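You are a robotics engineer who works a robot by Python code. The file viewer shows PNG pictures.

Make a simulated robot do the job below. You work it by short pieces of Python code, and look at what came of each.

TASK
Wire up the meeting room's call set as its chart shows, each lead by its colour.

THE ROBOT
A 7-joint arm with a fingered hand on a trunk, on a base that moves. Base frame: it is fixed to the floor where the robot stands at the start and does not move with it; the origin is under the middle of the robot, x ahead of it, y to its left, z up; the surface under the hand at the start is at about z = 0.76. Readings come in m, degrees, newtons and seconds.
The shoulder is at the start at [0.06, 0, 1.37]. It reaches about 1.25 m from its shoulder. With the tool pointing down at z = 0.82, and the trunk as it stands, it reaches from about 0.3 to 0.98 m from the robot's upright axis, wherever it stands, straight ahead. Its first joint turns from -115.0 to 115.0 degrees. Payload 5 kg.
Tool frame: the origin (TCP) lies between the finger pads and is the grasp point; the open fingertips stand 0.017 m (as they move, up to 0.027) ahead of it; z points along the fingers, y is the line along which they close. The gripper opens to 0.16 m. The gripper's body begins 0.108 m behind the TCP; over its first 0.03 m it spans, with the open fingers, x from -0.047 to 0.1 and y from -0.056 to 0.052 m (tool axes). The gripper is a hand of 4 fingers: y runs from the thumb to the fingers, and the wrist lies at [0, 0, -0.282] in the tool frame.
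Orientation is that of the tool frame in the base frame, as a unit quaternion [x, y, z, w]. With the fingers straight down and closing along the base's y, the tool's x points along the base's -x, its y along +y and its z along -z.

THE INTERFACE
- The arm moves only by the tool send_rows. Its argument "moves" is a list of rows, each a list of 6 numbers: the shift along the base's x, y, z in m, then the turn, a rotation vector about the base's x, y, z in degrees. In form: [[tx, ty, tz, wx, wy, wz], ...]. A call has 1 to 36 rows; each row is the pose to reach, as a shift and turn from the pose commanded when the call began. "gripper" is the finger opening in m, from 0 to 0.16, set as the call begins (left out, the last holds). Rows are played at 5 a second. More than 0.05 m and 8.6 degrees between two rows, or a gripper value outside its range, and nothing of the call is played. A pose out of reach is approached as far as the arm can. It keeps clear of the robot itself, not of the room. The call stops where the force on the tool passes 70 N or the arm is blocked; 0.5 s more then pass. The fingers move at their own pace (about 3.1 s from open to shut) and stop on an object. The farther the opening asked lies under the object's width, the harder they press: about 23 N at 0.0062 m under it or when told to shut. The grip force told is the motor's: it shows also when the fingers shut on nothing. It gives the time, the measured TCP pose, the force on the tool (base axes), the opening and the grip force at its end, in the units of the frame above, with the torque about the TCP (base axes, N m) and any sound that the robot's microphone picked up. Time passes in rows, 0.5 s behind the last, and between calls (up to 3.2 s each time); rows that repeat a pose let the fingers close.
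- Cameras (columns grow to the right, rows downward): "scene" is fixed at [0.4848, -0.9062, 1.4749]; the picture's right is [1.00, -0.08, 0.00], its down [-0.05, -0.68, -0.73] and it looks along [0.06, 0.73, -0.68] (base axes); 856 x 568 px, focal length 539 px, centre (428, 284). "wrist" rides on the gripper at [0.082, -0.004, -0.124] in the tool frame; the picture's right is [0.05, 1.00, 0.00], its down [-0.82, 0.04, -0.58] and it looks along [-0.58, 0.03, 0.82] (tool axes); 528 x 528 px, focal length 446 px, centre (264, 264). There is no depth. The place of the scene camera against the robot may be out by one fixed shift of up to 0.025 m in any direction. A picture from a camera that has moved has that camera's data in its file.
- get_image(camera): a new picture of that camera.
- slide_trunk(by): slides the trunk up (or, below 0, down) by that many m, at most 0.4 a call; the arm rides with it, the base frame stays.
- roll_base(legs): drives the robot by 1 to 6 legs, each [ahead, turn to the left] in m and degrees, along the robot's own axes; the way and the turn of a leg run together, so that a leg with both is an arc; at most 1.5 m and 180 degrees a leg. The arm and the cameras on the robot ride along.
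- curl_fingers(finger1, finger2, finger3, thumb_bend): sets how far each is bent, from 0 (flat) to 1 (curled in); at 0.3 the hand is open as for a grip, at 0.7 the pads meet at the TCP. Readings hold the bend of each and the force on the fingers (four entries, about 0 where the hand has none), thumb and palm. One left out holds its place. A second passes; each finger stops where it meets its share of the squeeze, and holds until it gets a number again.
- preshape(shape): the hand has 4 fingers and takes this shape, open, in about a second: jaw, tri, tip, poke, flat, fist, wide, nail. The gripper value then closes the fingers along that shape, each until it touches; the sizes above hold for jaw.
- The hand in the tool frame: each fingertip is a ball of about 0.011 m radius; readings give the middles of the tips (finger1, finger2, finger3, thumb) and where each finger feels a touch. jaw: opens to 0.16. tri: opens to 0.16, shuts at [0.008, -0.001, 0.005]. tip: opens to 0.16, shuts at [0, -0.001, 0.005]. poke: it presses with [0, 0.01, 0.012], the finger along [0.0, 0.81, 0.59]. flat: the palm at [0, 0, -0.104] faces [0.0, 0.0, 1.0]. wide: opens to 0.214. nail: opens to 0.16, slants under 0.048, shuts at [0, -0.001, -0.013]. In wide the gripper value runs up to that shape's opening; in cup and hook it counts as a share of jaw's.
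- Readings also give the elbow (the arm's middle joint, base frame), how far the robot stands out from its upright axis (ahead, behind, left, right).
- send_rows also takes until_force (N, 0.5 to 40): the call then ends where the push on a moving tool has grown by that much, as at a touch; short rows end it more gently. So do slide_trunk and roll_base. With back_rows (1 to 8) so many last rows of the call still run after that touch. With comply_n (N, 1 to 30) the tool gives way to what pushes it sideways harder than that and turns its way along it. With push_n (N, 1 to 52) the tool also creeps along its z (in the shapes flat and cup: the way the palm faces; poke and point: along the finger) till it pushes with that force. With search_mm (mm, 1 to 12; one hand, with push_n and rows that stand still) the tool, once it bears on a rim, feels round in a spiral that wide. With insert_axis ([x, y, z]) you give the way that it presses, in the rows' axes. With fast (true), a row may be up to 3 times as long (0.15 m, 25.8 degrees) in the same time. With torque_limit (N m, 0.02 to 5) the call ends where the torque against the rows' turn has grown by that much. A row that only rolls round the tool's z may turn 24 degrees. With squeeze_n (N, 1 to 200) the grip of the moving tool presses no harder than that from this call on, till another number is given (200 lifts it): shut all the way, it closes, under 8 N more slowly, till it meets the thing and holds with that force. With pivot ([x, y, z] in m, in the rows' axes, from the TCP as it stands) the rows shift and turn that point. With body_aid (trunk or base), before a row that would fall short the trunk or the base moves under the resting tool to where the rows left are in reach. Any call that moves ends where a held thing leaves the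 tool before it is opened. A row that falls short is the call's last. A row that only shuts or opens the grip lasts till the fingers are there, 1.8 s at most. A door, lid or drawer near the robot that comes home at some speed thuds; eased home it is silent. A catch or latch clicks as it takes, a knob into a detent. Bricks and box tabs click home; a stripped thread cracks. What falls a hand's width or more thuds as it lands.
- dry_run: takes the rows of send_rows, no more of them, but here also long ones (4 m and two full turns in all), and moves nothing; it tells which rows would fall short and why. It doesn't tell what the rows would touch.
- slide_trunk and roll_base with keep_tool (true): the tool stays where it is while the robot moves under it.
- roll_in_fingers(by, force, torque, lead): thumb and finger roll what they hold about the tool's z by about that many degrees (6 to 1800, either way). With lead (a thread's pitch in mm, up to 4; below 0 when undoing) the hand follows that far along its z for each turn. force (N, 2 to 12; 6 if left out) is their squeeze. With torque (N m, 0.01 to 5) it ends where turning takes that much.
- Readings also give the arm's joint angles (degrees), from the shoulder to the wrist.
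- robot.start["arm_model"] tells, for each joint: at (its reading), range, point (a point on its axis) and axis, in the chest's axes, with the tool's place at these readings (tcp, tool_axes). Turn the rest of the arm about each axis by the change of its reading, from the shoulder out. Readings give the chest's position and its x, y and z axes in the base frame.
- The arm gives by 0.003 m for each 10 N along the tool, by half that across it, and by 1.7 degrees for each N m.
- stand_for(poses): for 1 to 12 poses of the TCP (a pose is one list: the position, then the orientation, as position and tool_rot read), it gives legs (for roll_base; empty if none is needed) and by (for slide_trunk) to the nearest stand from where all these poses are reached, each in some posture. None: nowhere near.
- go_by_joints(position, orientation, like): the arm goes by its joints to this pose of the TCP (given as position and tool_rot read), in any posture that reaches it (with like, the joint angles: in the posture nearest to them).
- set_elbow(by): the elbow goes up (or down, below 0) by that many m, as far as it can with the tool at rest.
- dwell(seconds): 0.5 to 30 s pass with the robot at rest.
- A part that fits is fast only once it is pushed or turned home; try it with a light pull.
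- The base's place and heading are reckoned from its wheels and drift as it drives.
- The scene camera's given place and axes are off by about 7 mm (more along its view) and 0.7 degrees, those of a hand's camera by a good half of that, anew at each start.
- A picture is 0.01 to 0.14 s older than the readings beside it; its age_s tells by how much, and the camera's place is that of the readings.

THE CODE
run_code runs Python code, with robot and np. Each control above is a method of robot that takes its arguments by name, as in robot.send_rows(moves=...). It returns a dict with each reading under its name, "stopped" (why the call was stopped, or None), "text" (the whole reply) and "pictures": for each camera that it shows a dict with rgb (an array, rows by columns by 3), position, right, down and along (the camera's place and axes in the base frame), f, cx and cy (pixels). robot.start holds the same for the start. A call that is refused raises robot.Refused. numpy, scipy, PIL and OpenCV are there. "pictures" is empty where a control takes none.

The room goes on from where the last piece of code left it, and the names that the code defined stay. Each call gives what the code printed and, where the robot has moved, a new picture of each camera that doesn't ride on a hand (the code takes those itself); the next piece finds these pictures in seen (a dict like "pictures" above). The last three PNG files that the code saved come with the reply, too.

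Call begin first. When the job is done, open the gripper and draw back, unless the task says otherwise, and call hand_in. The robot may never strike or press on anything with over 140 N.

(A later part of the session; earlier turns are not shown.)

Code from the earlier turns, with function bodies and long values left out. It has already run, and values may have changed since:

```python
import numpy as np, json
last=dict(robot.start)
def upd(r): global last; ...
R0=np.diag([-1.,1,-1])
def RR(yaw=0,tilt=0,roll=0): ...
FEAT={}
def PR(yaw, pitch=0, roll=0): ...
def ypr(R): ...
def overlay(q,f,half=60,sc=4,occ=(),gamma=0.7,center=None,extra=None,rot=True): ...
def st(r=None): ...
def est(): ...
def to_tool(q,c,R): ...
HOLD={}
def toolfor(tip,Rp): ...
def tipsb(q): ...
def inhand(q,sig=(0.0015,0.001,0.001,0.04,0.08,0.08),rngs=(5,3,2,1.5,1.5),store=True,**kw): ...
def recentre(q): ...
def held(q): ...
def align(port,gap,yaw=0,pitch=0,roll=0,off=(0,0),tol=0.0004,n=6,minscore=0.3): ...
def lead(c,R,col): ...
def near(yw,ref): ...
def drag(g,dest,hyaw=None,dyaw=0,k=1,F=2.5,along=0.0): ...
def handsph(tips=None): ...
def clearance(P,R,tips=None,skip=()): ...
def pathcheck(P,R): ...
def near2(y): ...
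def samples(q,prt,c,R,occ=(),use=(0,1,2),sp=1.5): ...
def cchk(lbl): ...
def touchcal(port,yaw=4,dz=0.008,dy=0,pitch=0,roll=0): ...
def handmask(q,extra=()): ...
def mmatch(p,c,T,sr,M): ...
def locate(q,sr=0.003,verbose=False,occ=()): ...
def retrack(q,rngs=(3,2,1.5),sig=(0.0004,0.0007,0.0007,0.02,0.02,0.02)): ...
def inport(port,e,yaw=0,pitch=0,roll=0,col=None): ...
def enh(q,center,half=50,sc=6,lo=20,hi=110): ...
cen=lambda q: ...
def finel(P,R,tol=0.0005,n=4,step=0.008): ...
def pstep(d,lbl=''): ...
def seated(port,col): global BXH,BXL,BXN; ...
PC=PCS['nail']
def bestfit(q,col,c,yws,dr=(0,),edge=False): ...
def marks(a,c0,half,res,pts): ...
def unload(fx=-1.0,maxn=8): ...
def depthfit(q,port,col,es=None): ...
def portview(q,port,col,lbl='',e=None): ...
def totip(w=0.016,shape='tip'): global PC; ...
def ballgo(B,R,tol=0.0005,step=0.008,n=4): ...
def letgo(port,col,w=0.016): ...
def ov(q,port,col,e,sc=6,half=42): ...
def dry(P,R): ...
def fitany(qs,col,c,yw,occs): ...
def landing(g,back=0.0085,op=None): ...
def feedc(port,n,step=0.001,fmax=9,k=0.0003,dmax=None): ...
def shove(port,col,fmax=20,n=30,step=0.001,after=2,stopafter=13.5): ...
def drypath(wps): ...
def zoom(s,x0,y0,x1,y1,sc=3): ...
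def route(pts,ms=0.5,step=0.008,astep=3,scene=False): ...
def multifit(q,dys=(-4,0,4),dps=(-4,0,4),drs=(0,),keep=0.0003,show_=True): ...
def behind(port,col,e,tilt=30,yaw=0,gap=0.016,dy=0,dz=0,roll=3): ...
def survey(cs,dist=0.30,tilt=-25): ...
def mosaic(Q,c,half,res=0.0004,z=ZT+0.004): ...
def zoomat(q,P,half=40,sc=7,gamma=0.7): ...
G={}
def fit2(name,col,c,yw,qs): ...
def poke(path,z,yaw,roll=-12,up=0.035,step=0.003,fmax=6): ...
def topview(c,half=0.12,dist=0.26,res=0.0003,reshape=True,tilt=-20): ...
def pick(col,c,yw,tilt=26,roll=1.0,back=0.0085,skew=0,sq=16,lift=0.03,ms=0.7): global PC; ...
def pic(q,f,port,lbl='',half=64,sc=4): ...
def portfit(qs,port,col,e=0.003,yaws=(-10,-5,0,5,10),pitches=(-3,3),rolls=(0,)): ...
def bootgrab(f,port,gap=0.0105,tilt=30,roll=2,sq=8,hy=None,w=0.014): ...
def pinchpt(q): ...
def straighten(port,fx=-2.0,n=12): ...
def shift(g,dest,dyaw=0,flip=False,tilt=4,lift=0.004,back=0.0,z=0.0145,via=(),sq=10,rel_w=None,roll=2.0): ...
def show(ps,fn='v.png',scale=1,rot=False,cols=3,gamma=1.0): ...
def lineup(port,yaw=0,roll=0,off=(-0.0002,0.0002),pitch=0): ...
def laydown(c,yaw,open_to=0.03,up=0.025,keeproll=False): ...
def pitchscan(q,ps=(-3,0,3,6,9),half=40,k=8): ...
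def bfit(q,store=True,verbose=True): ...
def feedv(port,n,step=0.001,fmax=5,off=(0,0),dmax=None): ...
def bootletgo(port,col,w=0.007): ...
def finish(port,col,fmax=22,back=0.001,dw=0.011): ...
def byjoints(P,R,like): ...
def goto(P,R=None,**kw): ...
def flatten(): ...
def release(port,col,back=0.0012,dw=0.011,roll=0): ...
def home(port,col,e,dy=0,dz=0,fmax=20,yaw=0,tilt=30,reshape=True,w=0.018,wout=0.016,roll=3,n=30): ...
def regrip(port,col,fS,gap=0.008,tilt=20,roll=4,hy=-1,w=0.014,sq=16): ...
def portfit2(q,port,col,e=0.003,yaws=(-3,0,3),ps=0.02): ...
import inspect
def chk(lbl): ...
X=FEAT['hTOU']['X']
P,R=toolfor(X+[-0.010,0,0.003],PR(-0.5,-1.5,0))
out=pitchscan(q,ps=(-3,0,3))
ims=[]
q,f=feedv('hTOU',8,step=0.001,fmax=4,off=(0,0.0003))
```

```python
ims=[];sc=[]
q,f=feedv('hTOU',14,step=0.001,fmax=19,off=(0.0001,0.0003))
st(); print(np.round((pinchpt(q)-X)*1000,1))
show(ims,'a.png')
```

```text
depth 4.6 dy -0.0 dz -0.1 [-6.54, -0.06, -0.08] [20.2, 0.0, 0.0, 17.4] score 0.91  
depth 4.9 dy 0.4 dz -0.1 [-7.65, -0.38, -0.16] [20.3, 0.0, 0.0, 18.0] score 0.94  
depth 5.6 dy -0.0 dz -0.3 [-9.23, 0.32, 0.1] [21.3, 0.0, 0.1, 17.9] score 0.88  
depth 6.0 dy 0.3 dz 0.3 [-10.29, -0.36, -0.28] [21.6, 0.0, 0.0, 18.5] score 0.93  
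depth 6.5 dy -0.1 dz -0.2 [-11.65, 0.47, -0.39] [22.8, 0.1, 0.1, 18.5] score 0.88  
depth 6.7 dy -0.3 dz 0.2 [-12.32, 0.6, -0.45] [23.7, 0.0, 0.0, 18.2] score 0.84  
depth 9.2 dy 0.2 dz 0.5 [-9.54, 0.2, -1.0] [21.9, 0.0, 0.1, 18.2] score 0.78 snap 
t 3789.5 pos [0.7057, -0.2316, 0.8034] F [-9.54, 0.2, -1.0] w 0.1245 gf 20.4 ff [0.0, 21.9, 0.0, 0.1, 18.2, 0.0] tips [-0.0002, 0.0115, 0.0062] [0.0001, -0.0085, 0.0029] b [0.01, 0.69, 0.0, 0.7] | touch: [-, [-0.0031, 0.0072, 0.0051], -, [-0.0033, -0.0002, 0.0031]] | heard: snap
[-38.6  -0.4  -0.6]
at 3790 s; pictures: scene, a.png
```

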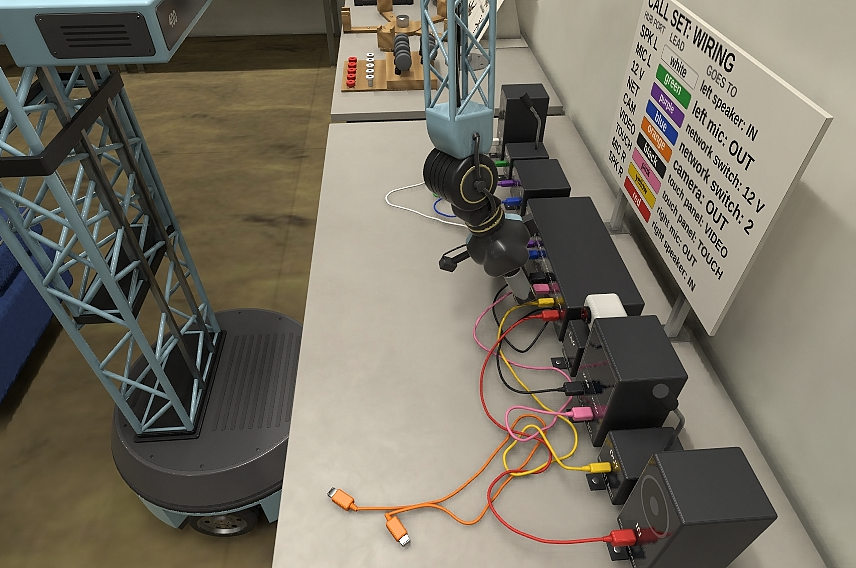

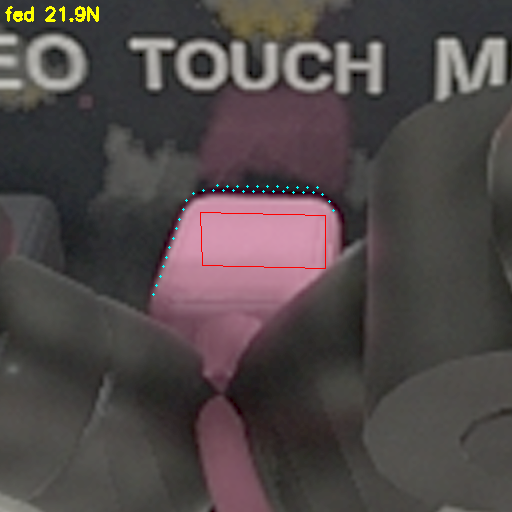

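```python
ims=[];sc=[]
q,f=feedv('hTOU',4,step=0.0008,fmax=13.5,off=(0.0001,0.0004))
print(np.round((pinchpt(q)-X)*1000,1))
e,s=bootletgo('hTOU','pnk'); print(e,s)
seated('hTOU','pnk')
show(ims,'a.png')
```

```text
depth 10.1 dy 0.5 dz 0.1 [-9.83, -0.26, -0.51] [21.5, 0.1, 0.0, 18.8] score 0.89  
depth 10.1 dy 0.4 dz 0.4 [-10.15, 0.12, -0.98] [21.8, 0.0, 0.0, 18.5] score 0.82  
depth 10.3 dy 0.2 dz -0.1 [-11.46, 0.4, -1.32] [22.9, 0.0, 0.0, 18.4] score 0.91  
depth 10.3 dy 0.2 dz -0.1 [-14.25, 1.32, -1.16] [23.9, 0.0, 0.1, 18.6] score 0.91  
[-37.4  -0.4  -1.2]
unloaded [-0.25, 0.29, -2.13] [0.1, 17.5, 0.0, 0.0, 15.7, 0.0]
opened [-0.57, 3.45, 0.76] [0.0, 0.1, 0.1, 0.1, 5.0, 0.1]
seat depth 9.5 score 0.85
0.009500000000000001 0.8536266818710662
at 3804 s; pictures: scene, a.png
```

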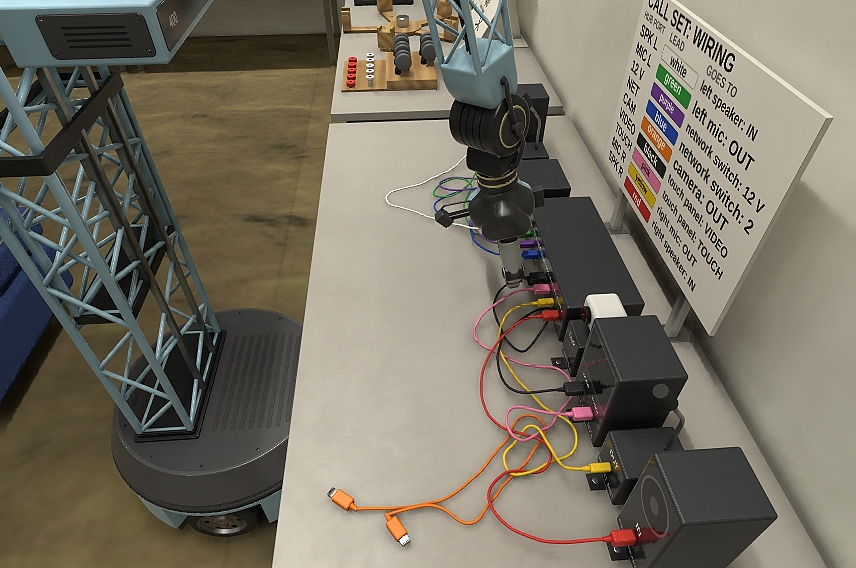

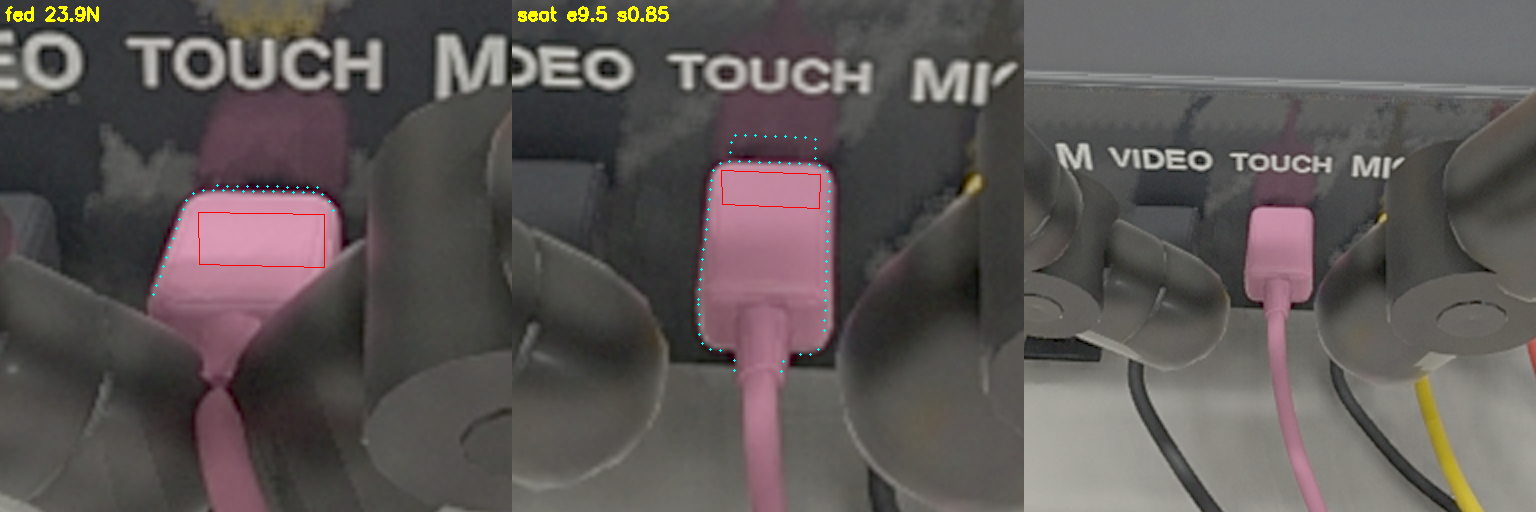

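```python
ims=[];sc=[]
goto(np.array([0.60,-0.26,0.93]),RR(0,12,0),step=0.015,hold=1)
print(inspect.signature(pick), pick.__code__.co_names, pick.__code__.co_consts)
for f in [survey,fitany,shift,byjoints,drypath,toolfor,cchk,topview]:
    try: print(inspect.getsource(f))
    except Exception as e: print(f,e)
print(last['joint angles'],[ (k,last[k]) for k in last if 'chest' in k or 'trunk' in k])
```

```text
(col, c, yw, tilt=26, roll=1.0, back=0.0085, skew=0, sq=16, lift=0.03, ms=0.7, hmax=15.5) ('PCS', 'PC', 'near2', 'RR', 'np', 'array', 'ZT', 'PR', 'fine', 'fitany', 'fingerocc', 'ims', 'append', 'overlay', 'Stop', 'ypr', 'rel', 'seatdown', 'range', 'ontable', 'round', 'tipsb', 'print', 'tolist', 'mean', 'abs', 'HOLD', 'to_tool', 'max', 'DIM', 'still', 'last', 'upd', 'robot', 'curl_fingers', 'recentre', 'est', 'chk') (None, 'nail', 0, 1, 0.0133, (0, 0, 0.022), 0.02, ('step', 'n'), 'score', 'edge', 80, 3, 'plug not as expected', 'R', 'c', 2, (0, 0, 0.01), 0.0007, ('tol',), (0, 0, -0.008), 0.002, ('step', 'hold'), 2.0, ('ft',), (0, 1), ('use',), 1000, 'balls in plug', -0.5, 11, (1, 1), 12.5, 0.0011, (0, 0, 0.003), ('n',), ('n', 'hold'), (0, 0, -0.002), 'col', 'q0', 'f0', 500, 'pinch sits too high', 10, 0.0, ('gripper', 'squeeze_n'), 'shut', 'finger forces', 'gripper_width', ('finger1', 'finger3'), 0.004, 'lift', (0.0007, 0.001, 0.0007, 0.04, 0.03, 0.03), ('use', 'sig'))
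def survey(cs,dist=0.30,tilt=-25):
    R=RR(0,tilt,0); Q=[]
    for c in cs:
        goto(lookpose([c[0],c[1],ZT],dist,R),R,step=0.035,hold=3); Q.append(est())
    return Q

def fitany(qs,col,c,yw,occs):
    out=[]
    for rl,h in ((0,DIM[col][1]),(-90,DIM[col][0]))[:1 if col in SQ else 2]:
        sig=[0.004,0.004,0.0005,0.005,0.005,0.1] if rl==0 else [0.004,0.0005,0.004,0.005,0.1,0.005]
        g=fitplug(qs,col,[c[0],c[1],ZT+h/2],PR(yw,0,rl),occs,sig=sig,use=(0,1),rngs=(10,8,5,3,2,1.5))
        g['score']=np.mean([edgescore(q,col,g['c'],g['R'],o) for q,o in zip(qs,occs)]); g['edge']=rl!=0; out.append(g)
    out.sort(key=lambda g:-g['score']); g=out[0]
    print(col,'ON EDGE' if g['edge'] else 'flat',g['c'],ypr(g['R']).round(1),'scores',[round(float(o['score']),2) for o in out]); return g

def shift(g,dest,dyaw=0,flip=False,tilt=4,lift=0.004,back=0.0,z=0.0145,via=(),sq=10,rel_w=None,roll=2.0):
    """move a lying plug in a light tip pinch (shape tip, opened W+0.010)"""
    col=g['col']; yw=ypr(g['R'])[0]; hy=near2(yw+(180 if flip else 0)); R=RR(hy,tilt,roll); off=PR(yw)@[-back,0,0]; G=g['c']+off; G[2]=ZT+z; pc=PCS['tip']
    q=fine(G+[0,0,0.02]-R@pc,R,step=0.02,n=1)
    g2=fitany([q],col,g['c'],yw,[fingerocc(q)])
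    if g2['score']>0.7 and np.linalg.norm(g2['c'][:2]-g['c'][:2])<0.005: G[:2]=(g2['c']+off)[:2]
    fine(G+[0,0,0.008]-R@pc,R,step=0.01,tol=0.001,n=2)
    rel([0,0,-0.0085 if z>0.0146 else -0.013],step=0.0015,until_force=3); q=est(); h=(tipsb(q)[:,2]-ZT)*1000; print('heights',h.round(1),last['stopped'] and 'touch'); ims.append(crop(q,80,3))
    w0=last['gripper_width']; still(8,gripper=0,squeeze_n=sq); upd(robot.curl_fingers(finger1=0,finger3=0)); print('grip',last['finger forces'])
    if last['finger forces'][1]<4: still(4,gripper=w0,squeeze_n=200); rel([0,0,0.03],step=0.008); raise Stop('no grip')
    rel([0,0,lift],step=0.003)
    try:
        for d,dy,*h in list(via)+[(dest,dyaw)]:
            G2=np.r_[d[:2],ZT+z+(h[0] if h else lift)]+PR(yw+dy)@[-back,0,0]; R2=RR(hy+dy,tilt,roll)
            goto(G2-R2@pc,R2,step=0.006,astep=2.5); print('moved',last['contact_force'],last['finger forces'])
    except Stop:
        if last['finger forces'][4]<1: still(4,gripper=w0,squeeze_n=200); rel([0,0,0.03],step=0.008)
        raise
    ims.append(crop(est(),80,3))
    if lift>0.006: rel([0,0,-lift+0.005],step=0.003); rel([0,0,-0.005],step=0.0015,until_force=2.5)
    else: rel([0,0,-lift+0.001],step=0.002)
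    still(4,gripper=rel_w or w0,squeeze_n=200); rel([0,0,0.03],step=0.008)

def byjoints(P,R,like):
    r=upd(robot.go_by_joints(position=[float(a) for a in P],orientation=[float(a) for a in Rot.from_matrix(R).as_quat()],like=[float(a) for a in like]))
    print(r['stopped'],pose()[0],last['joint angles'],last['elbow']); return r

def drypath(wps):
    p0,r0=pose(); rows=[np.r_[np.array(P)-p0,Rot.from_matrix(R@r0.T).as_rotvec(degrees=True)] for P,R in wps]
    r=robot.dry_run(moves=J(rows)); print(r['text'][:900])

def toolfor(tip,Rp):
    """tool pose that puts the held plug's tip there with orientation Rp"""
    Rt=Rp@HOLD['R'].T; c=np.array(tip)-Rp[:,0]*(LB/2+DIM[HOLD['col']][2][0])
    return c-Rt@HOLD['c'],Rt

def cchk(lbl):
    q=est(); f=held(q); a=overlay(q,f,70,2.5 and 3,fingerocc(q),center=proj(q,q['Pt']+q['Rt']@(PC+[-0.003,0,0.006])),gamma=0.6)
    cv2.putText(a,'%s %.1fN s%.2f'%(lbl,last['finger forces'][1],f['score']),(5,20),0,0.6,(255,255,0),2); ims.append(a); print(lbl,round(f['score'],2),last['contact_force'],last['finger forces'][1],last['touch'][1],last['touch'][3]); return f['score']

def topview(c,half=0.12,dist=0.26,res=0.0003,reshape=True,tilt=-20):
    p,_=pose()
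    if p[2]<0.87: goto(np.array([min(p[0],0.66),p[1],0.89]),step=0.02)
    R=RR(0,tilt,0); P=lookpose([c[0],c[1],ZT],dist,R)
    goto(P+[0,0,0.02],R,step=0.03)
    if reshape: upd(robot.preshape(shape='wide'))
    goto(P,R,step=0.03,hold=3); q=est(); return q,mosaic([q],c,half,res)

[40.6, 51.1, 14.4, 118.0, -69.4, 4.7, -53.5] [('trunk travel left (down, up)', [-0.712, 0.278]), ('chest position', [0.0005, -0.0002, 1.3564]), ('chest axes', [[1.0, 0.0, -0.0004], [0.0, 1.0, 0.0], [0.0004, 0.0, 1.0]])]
at 3806 s; pictures: scene
```

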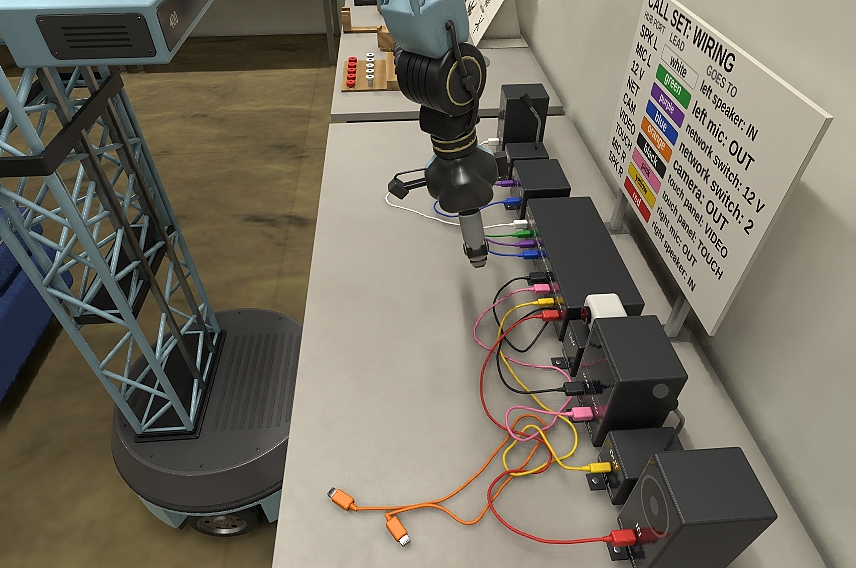

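```python
ims=[];sc=[]
upd(robot.slide_trunk(by=0.009))
upd(robot.preshape(shape='wide'))
Q=survey([(0.62,-0.50),(0.52,-0.56),(0.42,-0.59)],dist=0.28,tilt=-22)
print(last['joint angles'])
m=mosaic(Q,(0.54,-0.54),0.22,0.0004)
show([m],'a.png')
show([q['rgb'][::-1,::-1] for q in Q],'b.png')
g1=fitany([Q[2]],'org',(0.3905,-0.572),143,[[]]); g2=fitany([Q[2]],'org',(0.458,-0.617),-60,[[]])
show([overlay(Q[2],g,50,5) for g in (g1,g2)],'c.png')
```

```text
[70.1, 70.2, 24.1, 84.9, -53.7, 55.2, -106.1]
org flat [ 0.3902 -0.5716  0.7649] [142.9   0.   -0.2] scores [0.93, 0.58]
org flat [ 0.4602 -0.6148  0.765 ] [-56.9  -0.    0.1] scores [0.91, 0.61]
at 3813 s; pictures: scene, a.png, b.png, c.png
```

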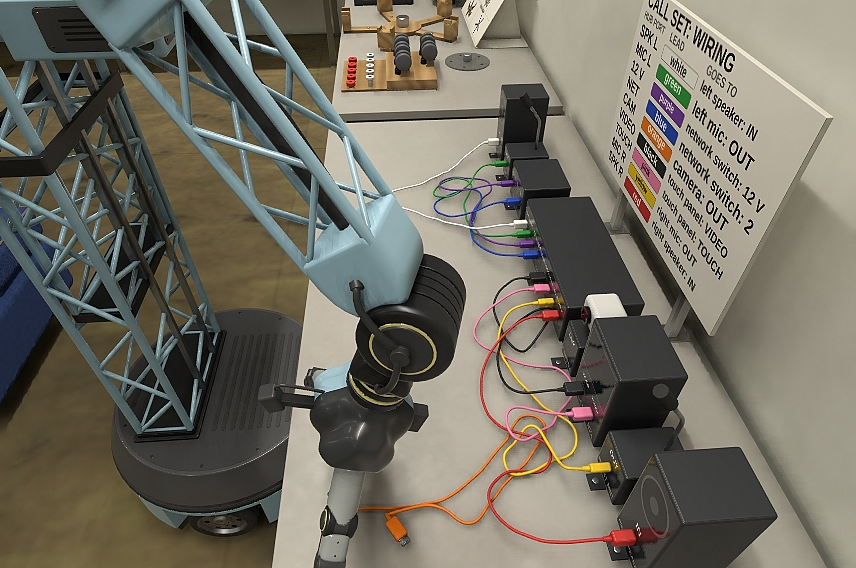

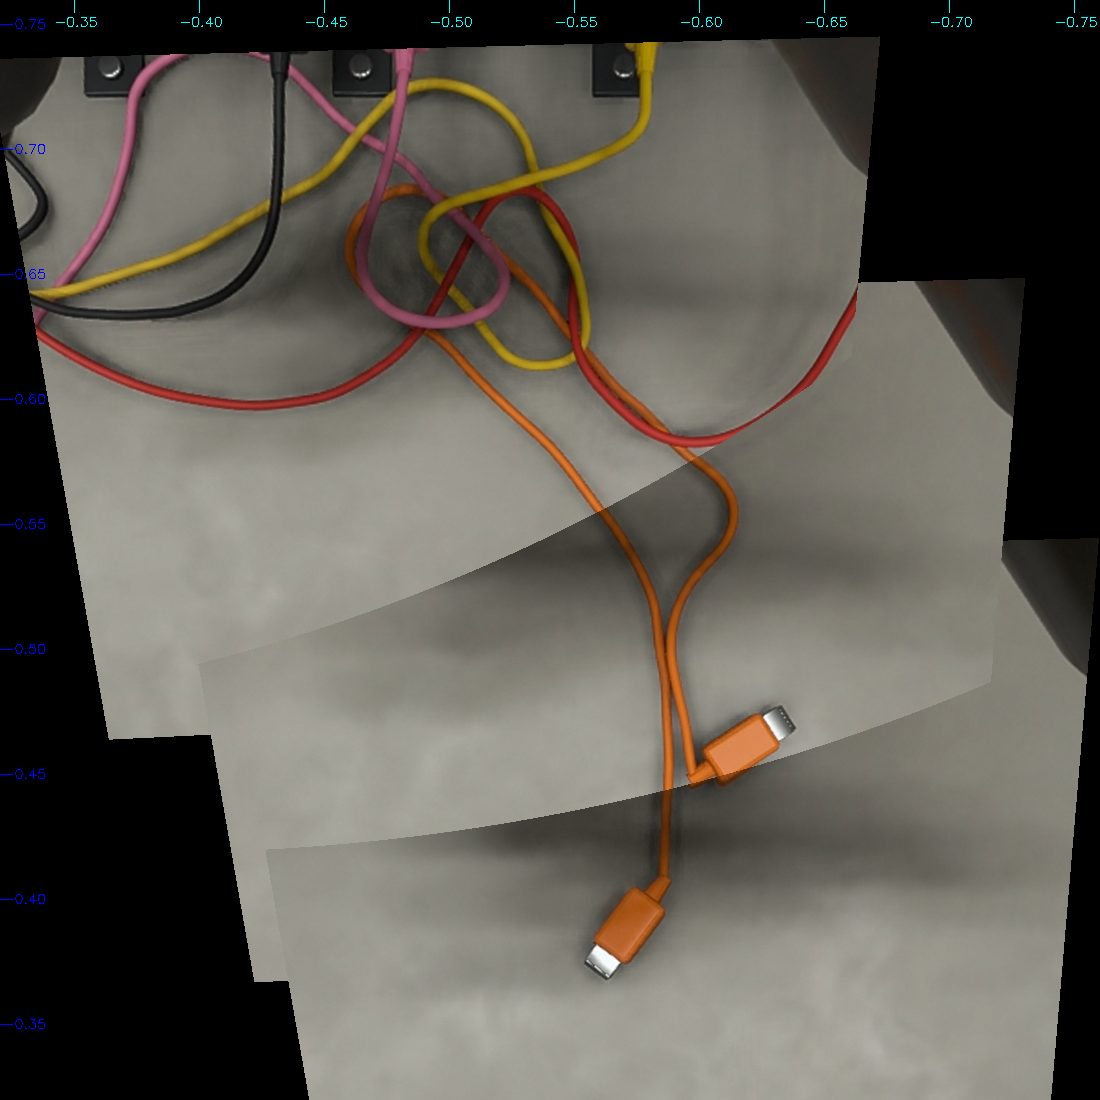

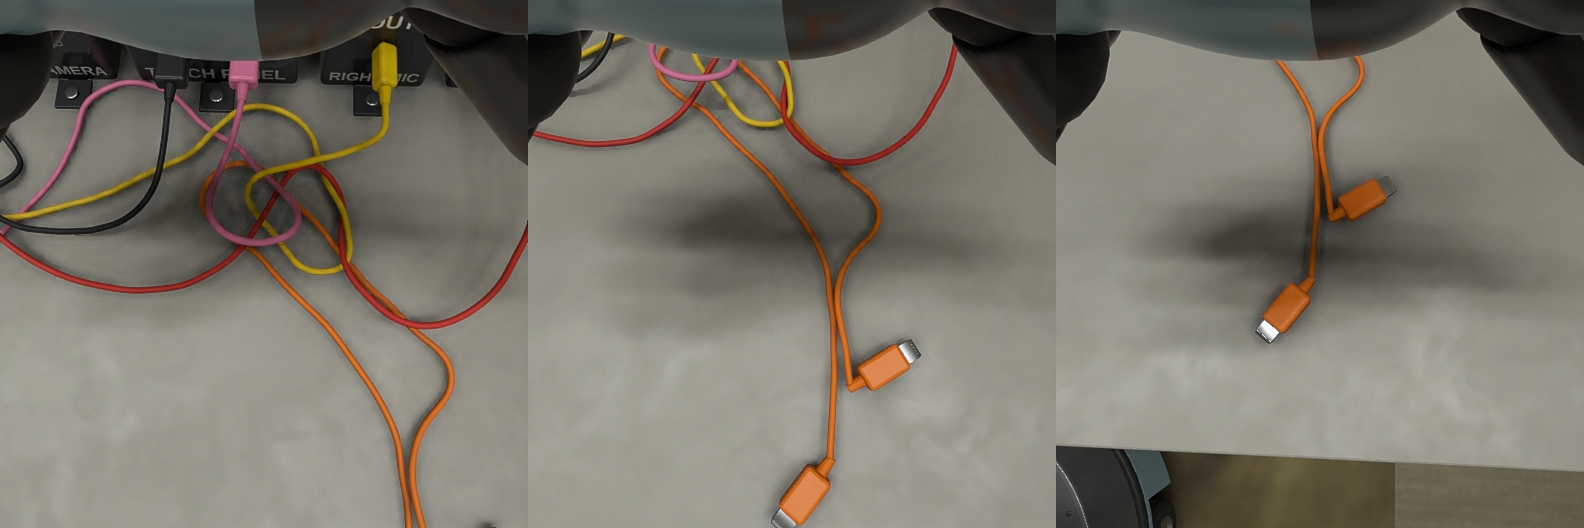

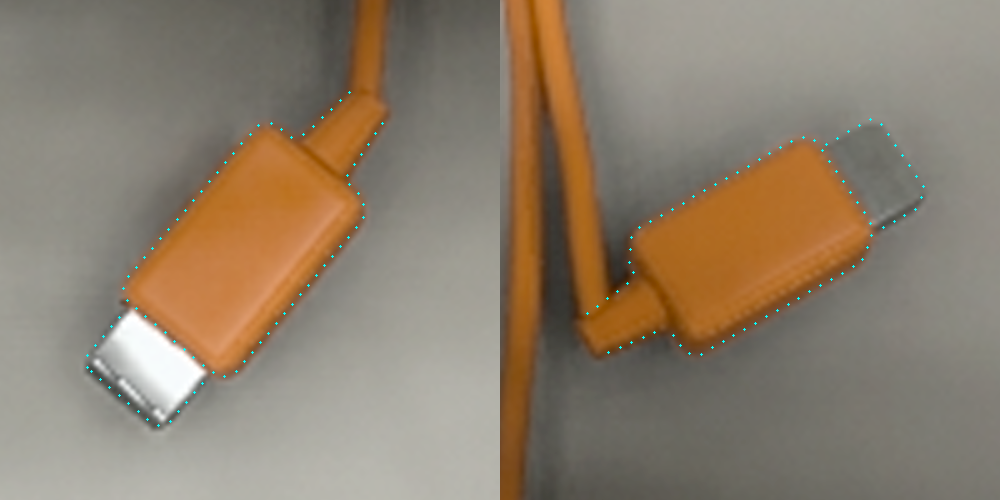

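```python
ims=[];sc=[]
G['org1']=g1; G['org2']=g2
goto(np.array([0.42,-0.50,1.0]),RR(0,0,0),step=0.03,hold=1)
totip(0.0263,'nail'); flatten()
byjoints([0.41,-0.55,0.98],RR(146,15,2.5),[5,70,-40,115,-110,-45,-65])
def hp(c,yw,z,tilt=25,skew=3,roll=2.5):
    R=RR(yw+skew,tilt,roll); return np.array([c[0],c[1],z])-R@PC,R
W=[hp((0.395,-0.576),143,0.80),hp((0.395,-0.576),143,0.771),hp((0.36,-0.52),115,0.79),hp((0.35,-0.35),95,0.79),hp((0.355,-0.16),85,0.79),hp((0.42,-0.10),20,0.79),hp((0.52,-0.13),-30,0.82),hp((0.62,-0.30),-25,0.84),hp((0.69,-0.364),0,0.83),hp((0.71,-0.364),2,0.80)]
drypath(W)
```

```text
bend [0.0, 0.69, 0.01, 0.54]
None [ 0.41   -0.5497  0.9794] [27.6, 63.1, -39.5, 93.1, -144.0, -51.8, -135.8] [0.4557, -0.2387, 1.5641]
every row is in reach
fingertips at the last pose, as now bent (base frame): [[0.67, -0.241, 0.796], [0.708, -0.34, 0.801], [0.725, -0.238, 0.82], [0.712, -0.39, 0.801]]
at 3827 s; pictures: scene
```

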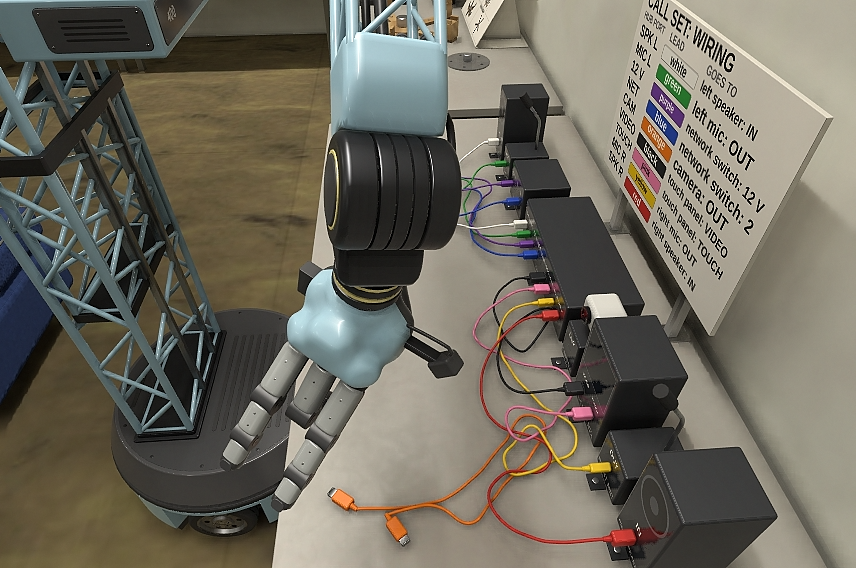

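```python
ims=[];sc=[]
R=RR(146,25,2.5)
goto(np.r_[g1['c'][:2],0.84]-R@PC,R,step=0.02,hold=1)
pick('org',g1['c'],ypr(g1['R'])[0],tilt=25,skew=3,roll=2.5,back=0.008,sq=18,lift=0.012)
flatten(); st()
f=multifit(est())
show(ims,'a.png')
```

```text
org flat [ 0.3903 -0.5708  0.7653] [143.2   0.2   0.1] scores [0.93, 0.48]
heights [11.  14.5 33.9 12.9] [0.1, 0.1, 0.0, 0.0, 2.4, 0.0] [0.7, -0.9, 2.1]
org [ 0.391  -0.5715  0.7664] [143.1   0.3  -0.1] rms 0.26 127
balls in plug [[-6.4, 24.3, 8.1], [-4.6, -25.1, 6.5]]
heights [ 9.7 13.3 32.5 12.7] [0.0, 0.1, 0.0, 0.0, 3.1, 0.0] [-0.7, 1.0, 3.6]
org [ 0.3914 -0.5728  0.7656] [143.2   0.2   0.1] rms 0.27 126
balls in plug [[-8.0, 23.9, 7.7], [-6.3, -25.5, 7.2]]
shut [4.2, 14.3, 0.0, 0.0, 13.9, 0.1] 0.0109
Traceback (most recent call last):
  File "code304", line 4, in <module>
    pick('org',g1['c'],ypr(g1['R'])[0],tilt=25,skew=3,roll=2.5,back=0.008,sq=18,lift=0.012)
    ~~~~^^^^^^^^^^^^^^^^^^^^^^^^^^^^^^^^^^^^^^^^^^^^^^^^^^^^^^^^^^^^^^^^^^^^^^^^^^^^^^^^^^^
TypeError: chk() got an unexpected keyword argument 'use'
at 3849 s; pictures: scene
```

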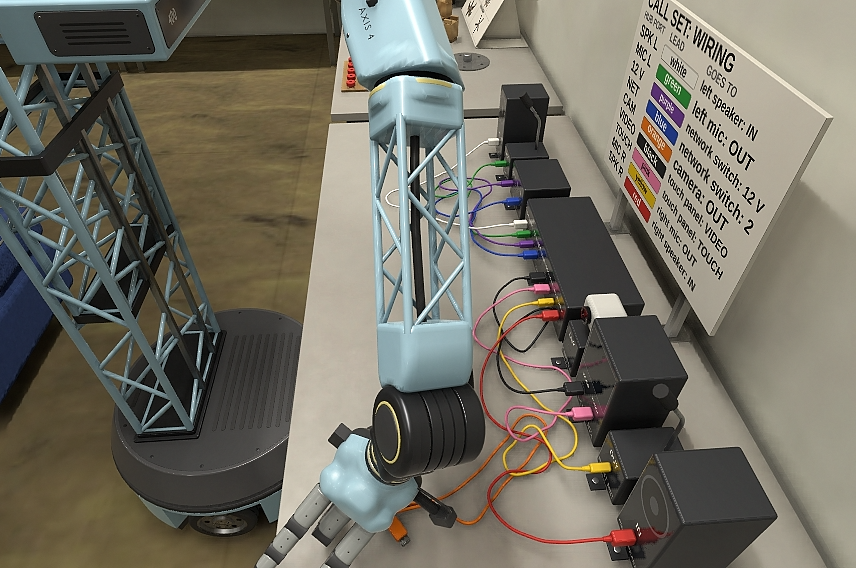

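```python
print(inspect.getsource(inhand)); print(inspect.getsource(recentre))
def chk(lbl,**kw):
    q=est(); f=inhand(q,**kw); print(lbl,last.get('mean force',last['contact_force']),last['finger forces']); return q,f
st()
ims=[]
q,f=chk('lift',use=(0,1),sig=(0.0007,0.001,0.0007,0.04,0.03,0.03))
flatten(); st()
f=multifit(est())
show(ims,'a.png')
```

```text
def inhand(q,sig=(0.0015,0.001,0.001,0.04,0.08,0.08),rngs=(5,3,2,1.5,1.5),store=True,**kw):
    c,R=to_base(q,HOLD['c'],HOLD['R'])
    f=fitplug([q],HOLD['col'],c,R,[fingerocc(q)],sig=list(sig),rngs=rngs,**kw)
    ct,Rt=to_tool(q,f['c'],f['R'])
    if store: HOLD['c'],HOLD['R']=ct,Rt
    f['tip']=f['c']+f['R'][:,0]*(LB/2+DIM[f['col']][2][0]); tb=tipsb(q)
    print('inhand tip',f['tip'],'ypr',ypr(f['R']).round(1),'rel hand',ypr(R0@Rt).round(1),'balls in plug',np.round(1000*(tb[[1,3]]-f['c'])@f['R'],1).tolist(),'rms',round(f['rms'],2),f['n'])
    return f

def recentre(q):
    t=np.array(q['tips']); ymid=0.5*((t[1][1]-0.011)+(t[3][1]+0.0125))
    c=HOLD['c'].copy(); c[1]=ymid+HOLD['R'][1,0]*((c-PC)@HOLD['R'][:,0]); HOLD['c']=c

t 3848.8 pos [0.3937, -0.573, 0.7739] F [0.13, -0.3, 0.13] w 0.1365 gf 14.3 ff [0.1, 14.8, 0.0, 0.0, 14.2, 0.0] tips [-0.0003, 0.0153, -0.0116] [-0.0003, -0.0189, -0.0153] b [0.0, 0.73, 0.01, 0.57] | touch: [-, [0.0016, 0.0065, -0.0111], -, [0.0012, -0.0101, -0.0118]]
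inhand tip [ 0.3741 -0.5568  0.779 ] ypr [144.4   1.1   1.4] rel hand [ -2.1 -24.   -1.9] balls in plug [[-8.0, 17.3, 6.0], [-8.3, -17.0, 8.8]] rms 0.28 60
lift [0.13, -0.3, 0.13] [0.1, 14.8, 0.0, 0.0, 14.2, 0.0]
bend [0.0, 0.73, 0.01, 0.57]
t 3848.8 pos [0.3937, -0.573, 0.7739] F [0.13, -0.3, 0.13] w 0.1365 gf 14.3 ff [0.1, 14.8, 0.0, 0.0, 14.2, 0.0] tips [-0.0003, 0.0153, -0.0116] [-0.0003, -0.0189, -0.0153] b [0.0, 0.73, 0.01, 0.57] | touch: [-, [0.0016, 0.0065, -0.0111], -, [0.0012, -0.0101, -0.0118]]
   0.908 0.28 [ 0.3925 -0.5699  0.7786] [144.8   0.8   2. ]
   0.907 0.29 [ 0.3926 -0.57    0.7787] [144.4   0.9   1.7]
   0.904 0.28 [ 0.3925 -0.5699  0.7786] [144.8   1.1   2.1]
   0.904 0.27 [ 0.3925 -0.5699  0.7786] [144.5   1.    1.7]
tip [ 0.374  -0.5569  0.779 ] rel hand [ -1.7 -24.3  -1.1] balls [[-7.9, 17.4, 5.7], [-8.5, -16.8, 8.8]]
at 3849 s; pictures: a.png
```

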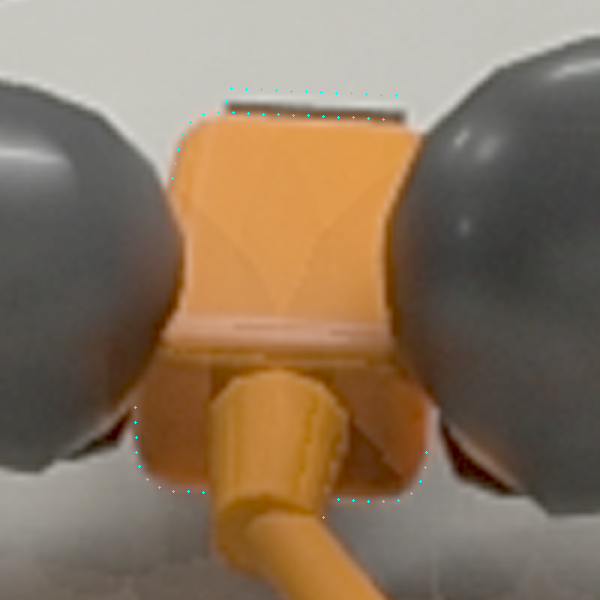

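```python
ims=[];sc=[]
route([((0.345,-0.51,0.787),130),((0.335,-0.42,0.787),115),((0.34,-0.32,0.787),105),((0.345,-0.22,0.787),95)],scene=True)
show(ims,'a.png',cols=4); show([s['rgb'][250:568,280:700] for s in sc],'b.png',scale=2,cols=2)
```

```text
goto None pos [ 0.3574 -0.5327  0.7802] err 0.0033 0.26 F [0.3, -0.3, -0.5]
130 0.91 [0.3, -0.3, -0.5] 14.7 [0.0012, 0.0069, -0.0125] [0.0011, -0.0103, -0.0124]
115 0.9 [-0.7, 0.6, 1.4] 14.5 [0.0007, 0.0072, -0.0122] [0.0009, -0.0105, -0.012]
105 0.88 [-0.1, -0.2, -0.3] 14.6 [0.0005, 0.0076, -0.0118] [0.0016, -0.01, -0.0122]
95 0.87 [0.0, -0.9, 0.4] 14.6 [0.0007, 0.0072, -0.0114] [0.0014, -0.01, -0.0119]
at 3860 s; pictures: scene, a.png, b.png
```

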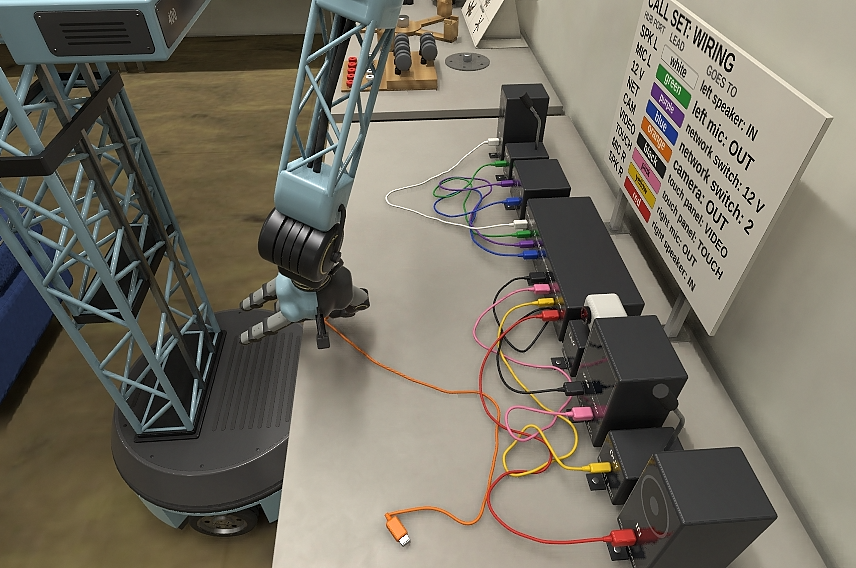

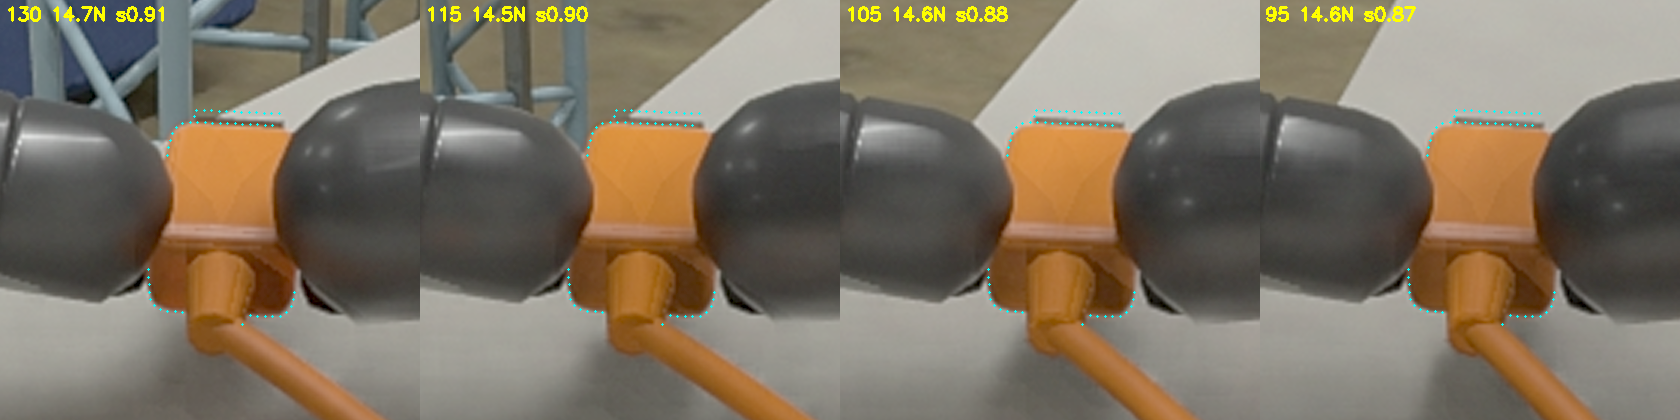

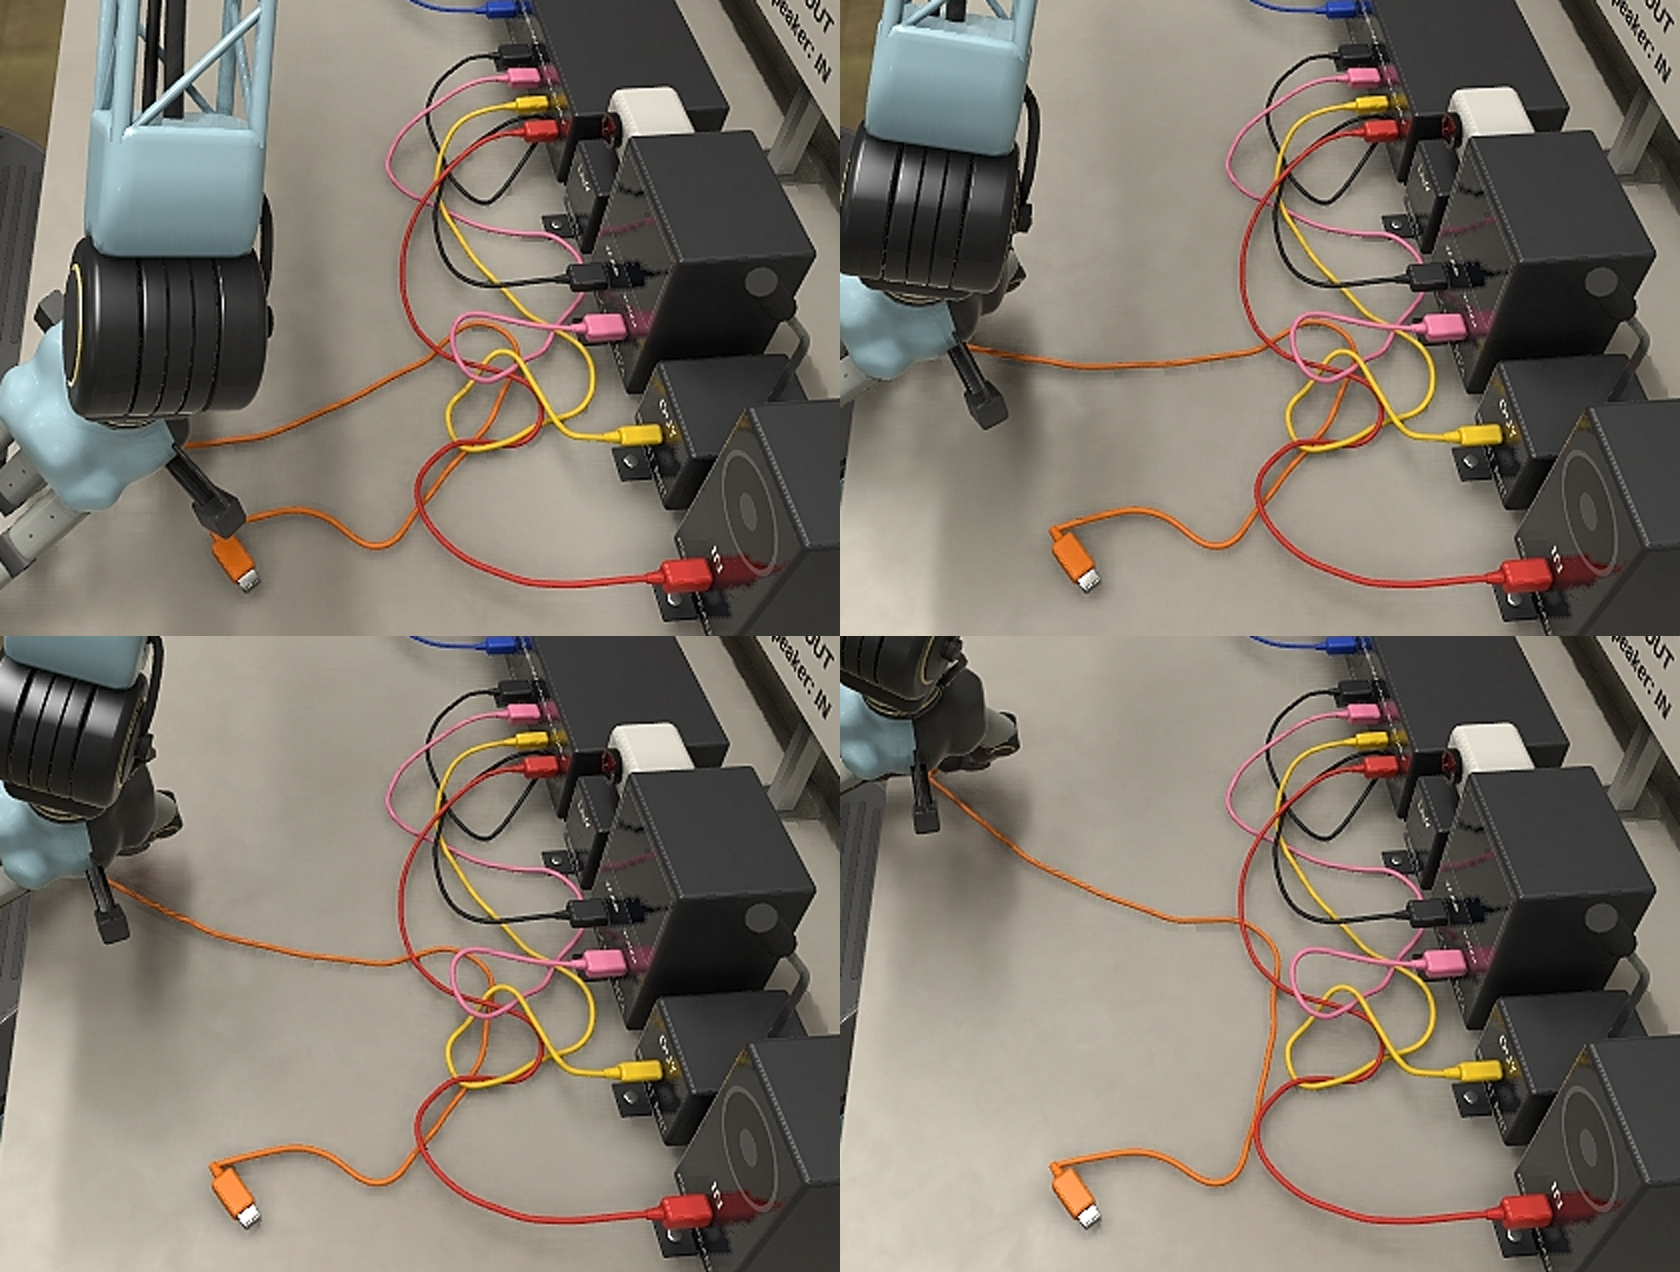

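```python
ims=[];sc=[]
route([((0.345,-0.16,0.787),92),((0.345,-0.11,0.787),90)],scene=True)
show(ims,'a.png',cols=4); show([s['rgb'][200:568,280:700] for s in sc],'b.png',scale=2,cols=2)
```

```text
92 0.86 [0.3, -0.2, -0.9] 14.5 [0.0005, 0.0072, -0.0124] [0.0013, -0.0107, -0.0123]
90 0.84 [0.4, -0.1, 0.6] 14.4 [0.0015, 0.0068, -0.0112] [0.0014, -0.0098, -0.0116]
at 3864 s; pictures: scene, a.png, b.png
```

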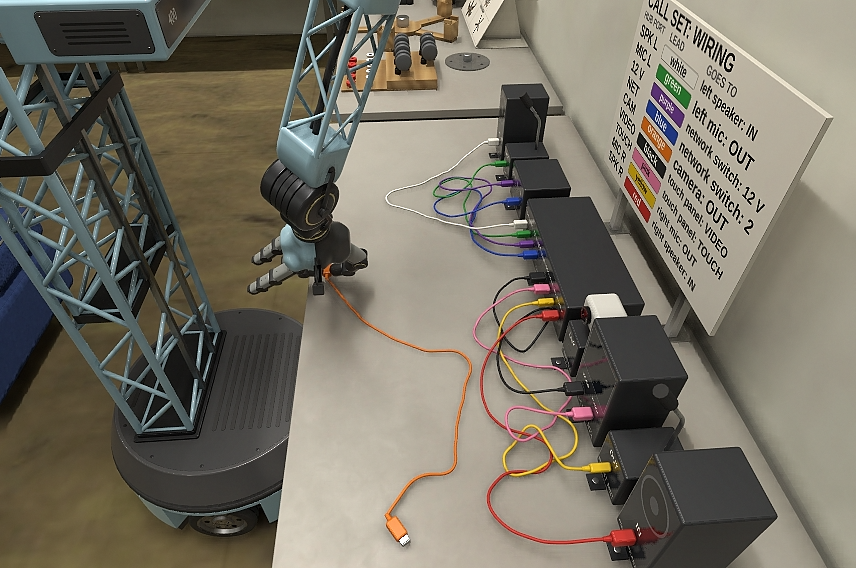

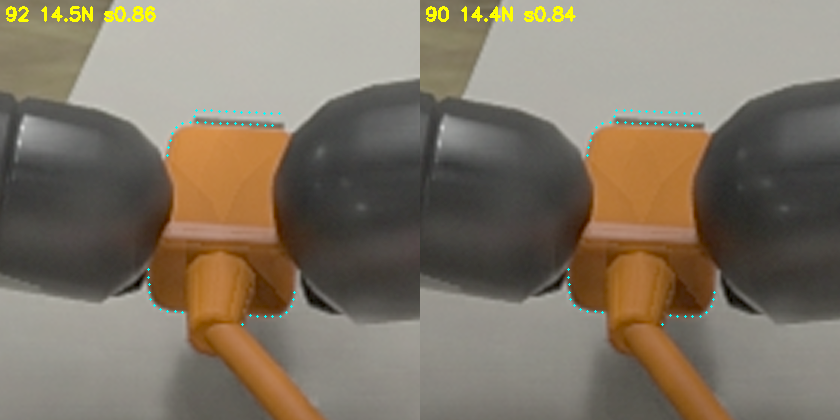

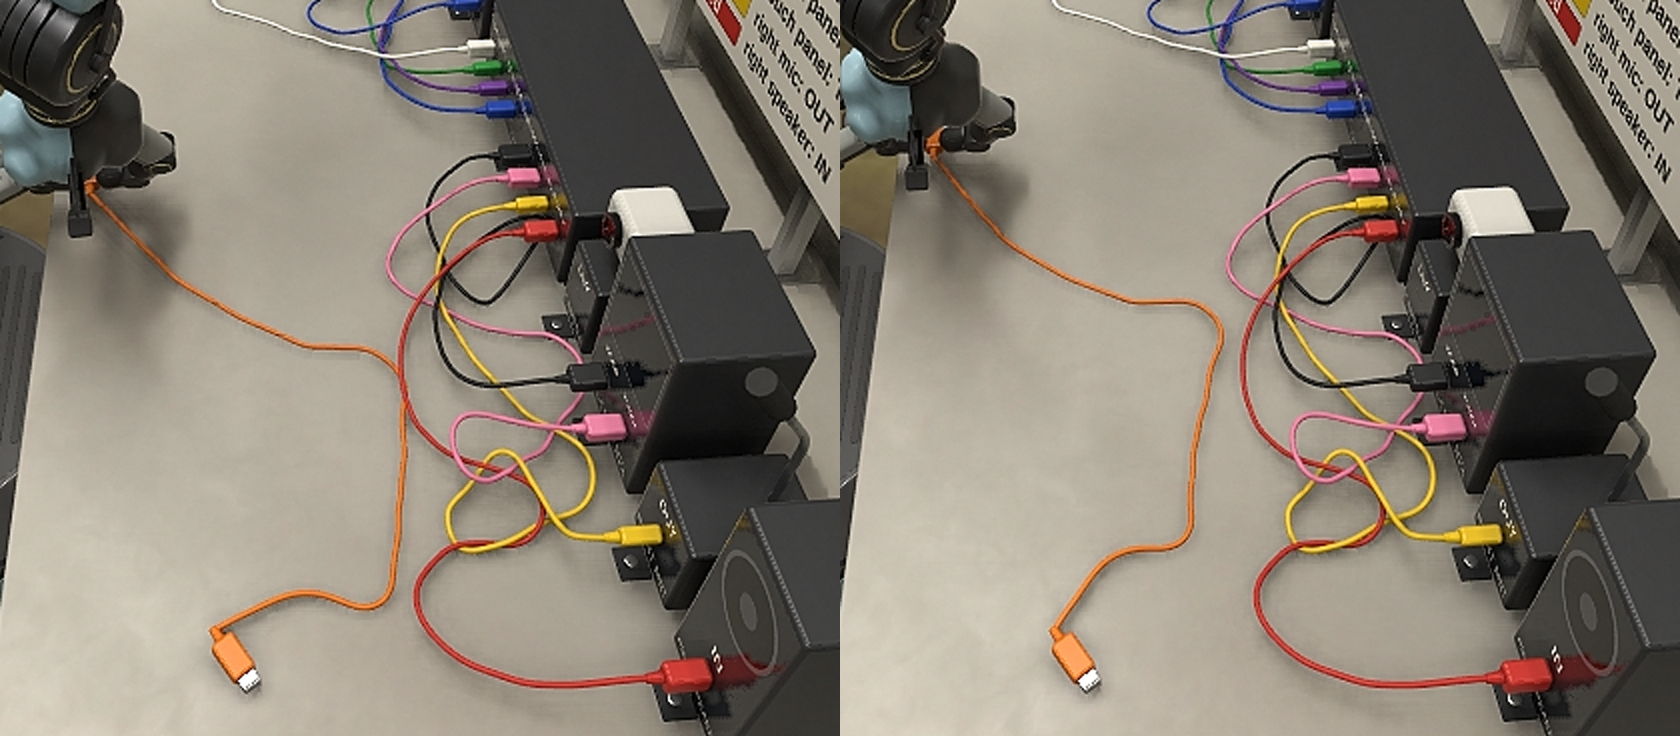

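```python
ims=[];sc=[]
route([((0.345,-0.06,0.787),85),((0.39,-0.06,0.79),55),((0.45,-0.09,0.795),20),((0.51,-0.15,0.805),-10)],scene=True)
show(ims,'a.png',cols=4); show([s['rgb'][200:568,280:700] for s in sc],'b.png',scale=2,cols=2)
```

```text
85 0.82 [0.0, -0.2, 0.3] 14.4 [0.0007, 0.0068, -0.0104] [0.001, -0.0096, -0.0122]
55 0.82 [-0.5, -1.3, -0.3] 14.3 [0.0011, 0.0068, -0.011] [0.0011, -0.0104, -0.0125]
20 0.77 [-0.2, 0.2, 0.5] 14.2 [0.001, 0.0075, -0.0103] [0.0012, -0.0098, -0.0119]
-10 0.74 [-0.4, 0.6, 0.5] 14.1 [0.0011, 0.0072, -0.0109] [0.0011, -0.0101, -0.0121]
at 3874 s; pictures: scene, a.png, b.png
```

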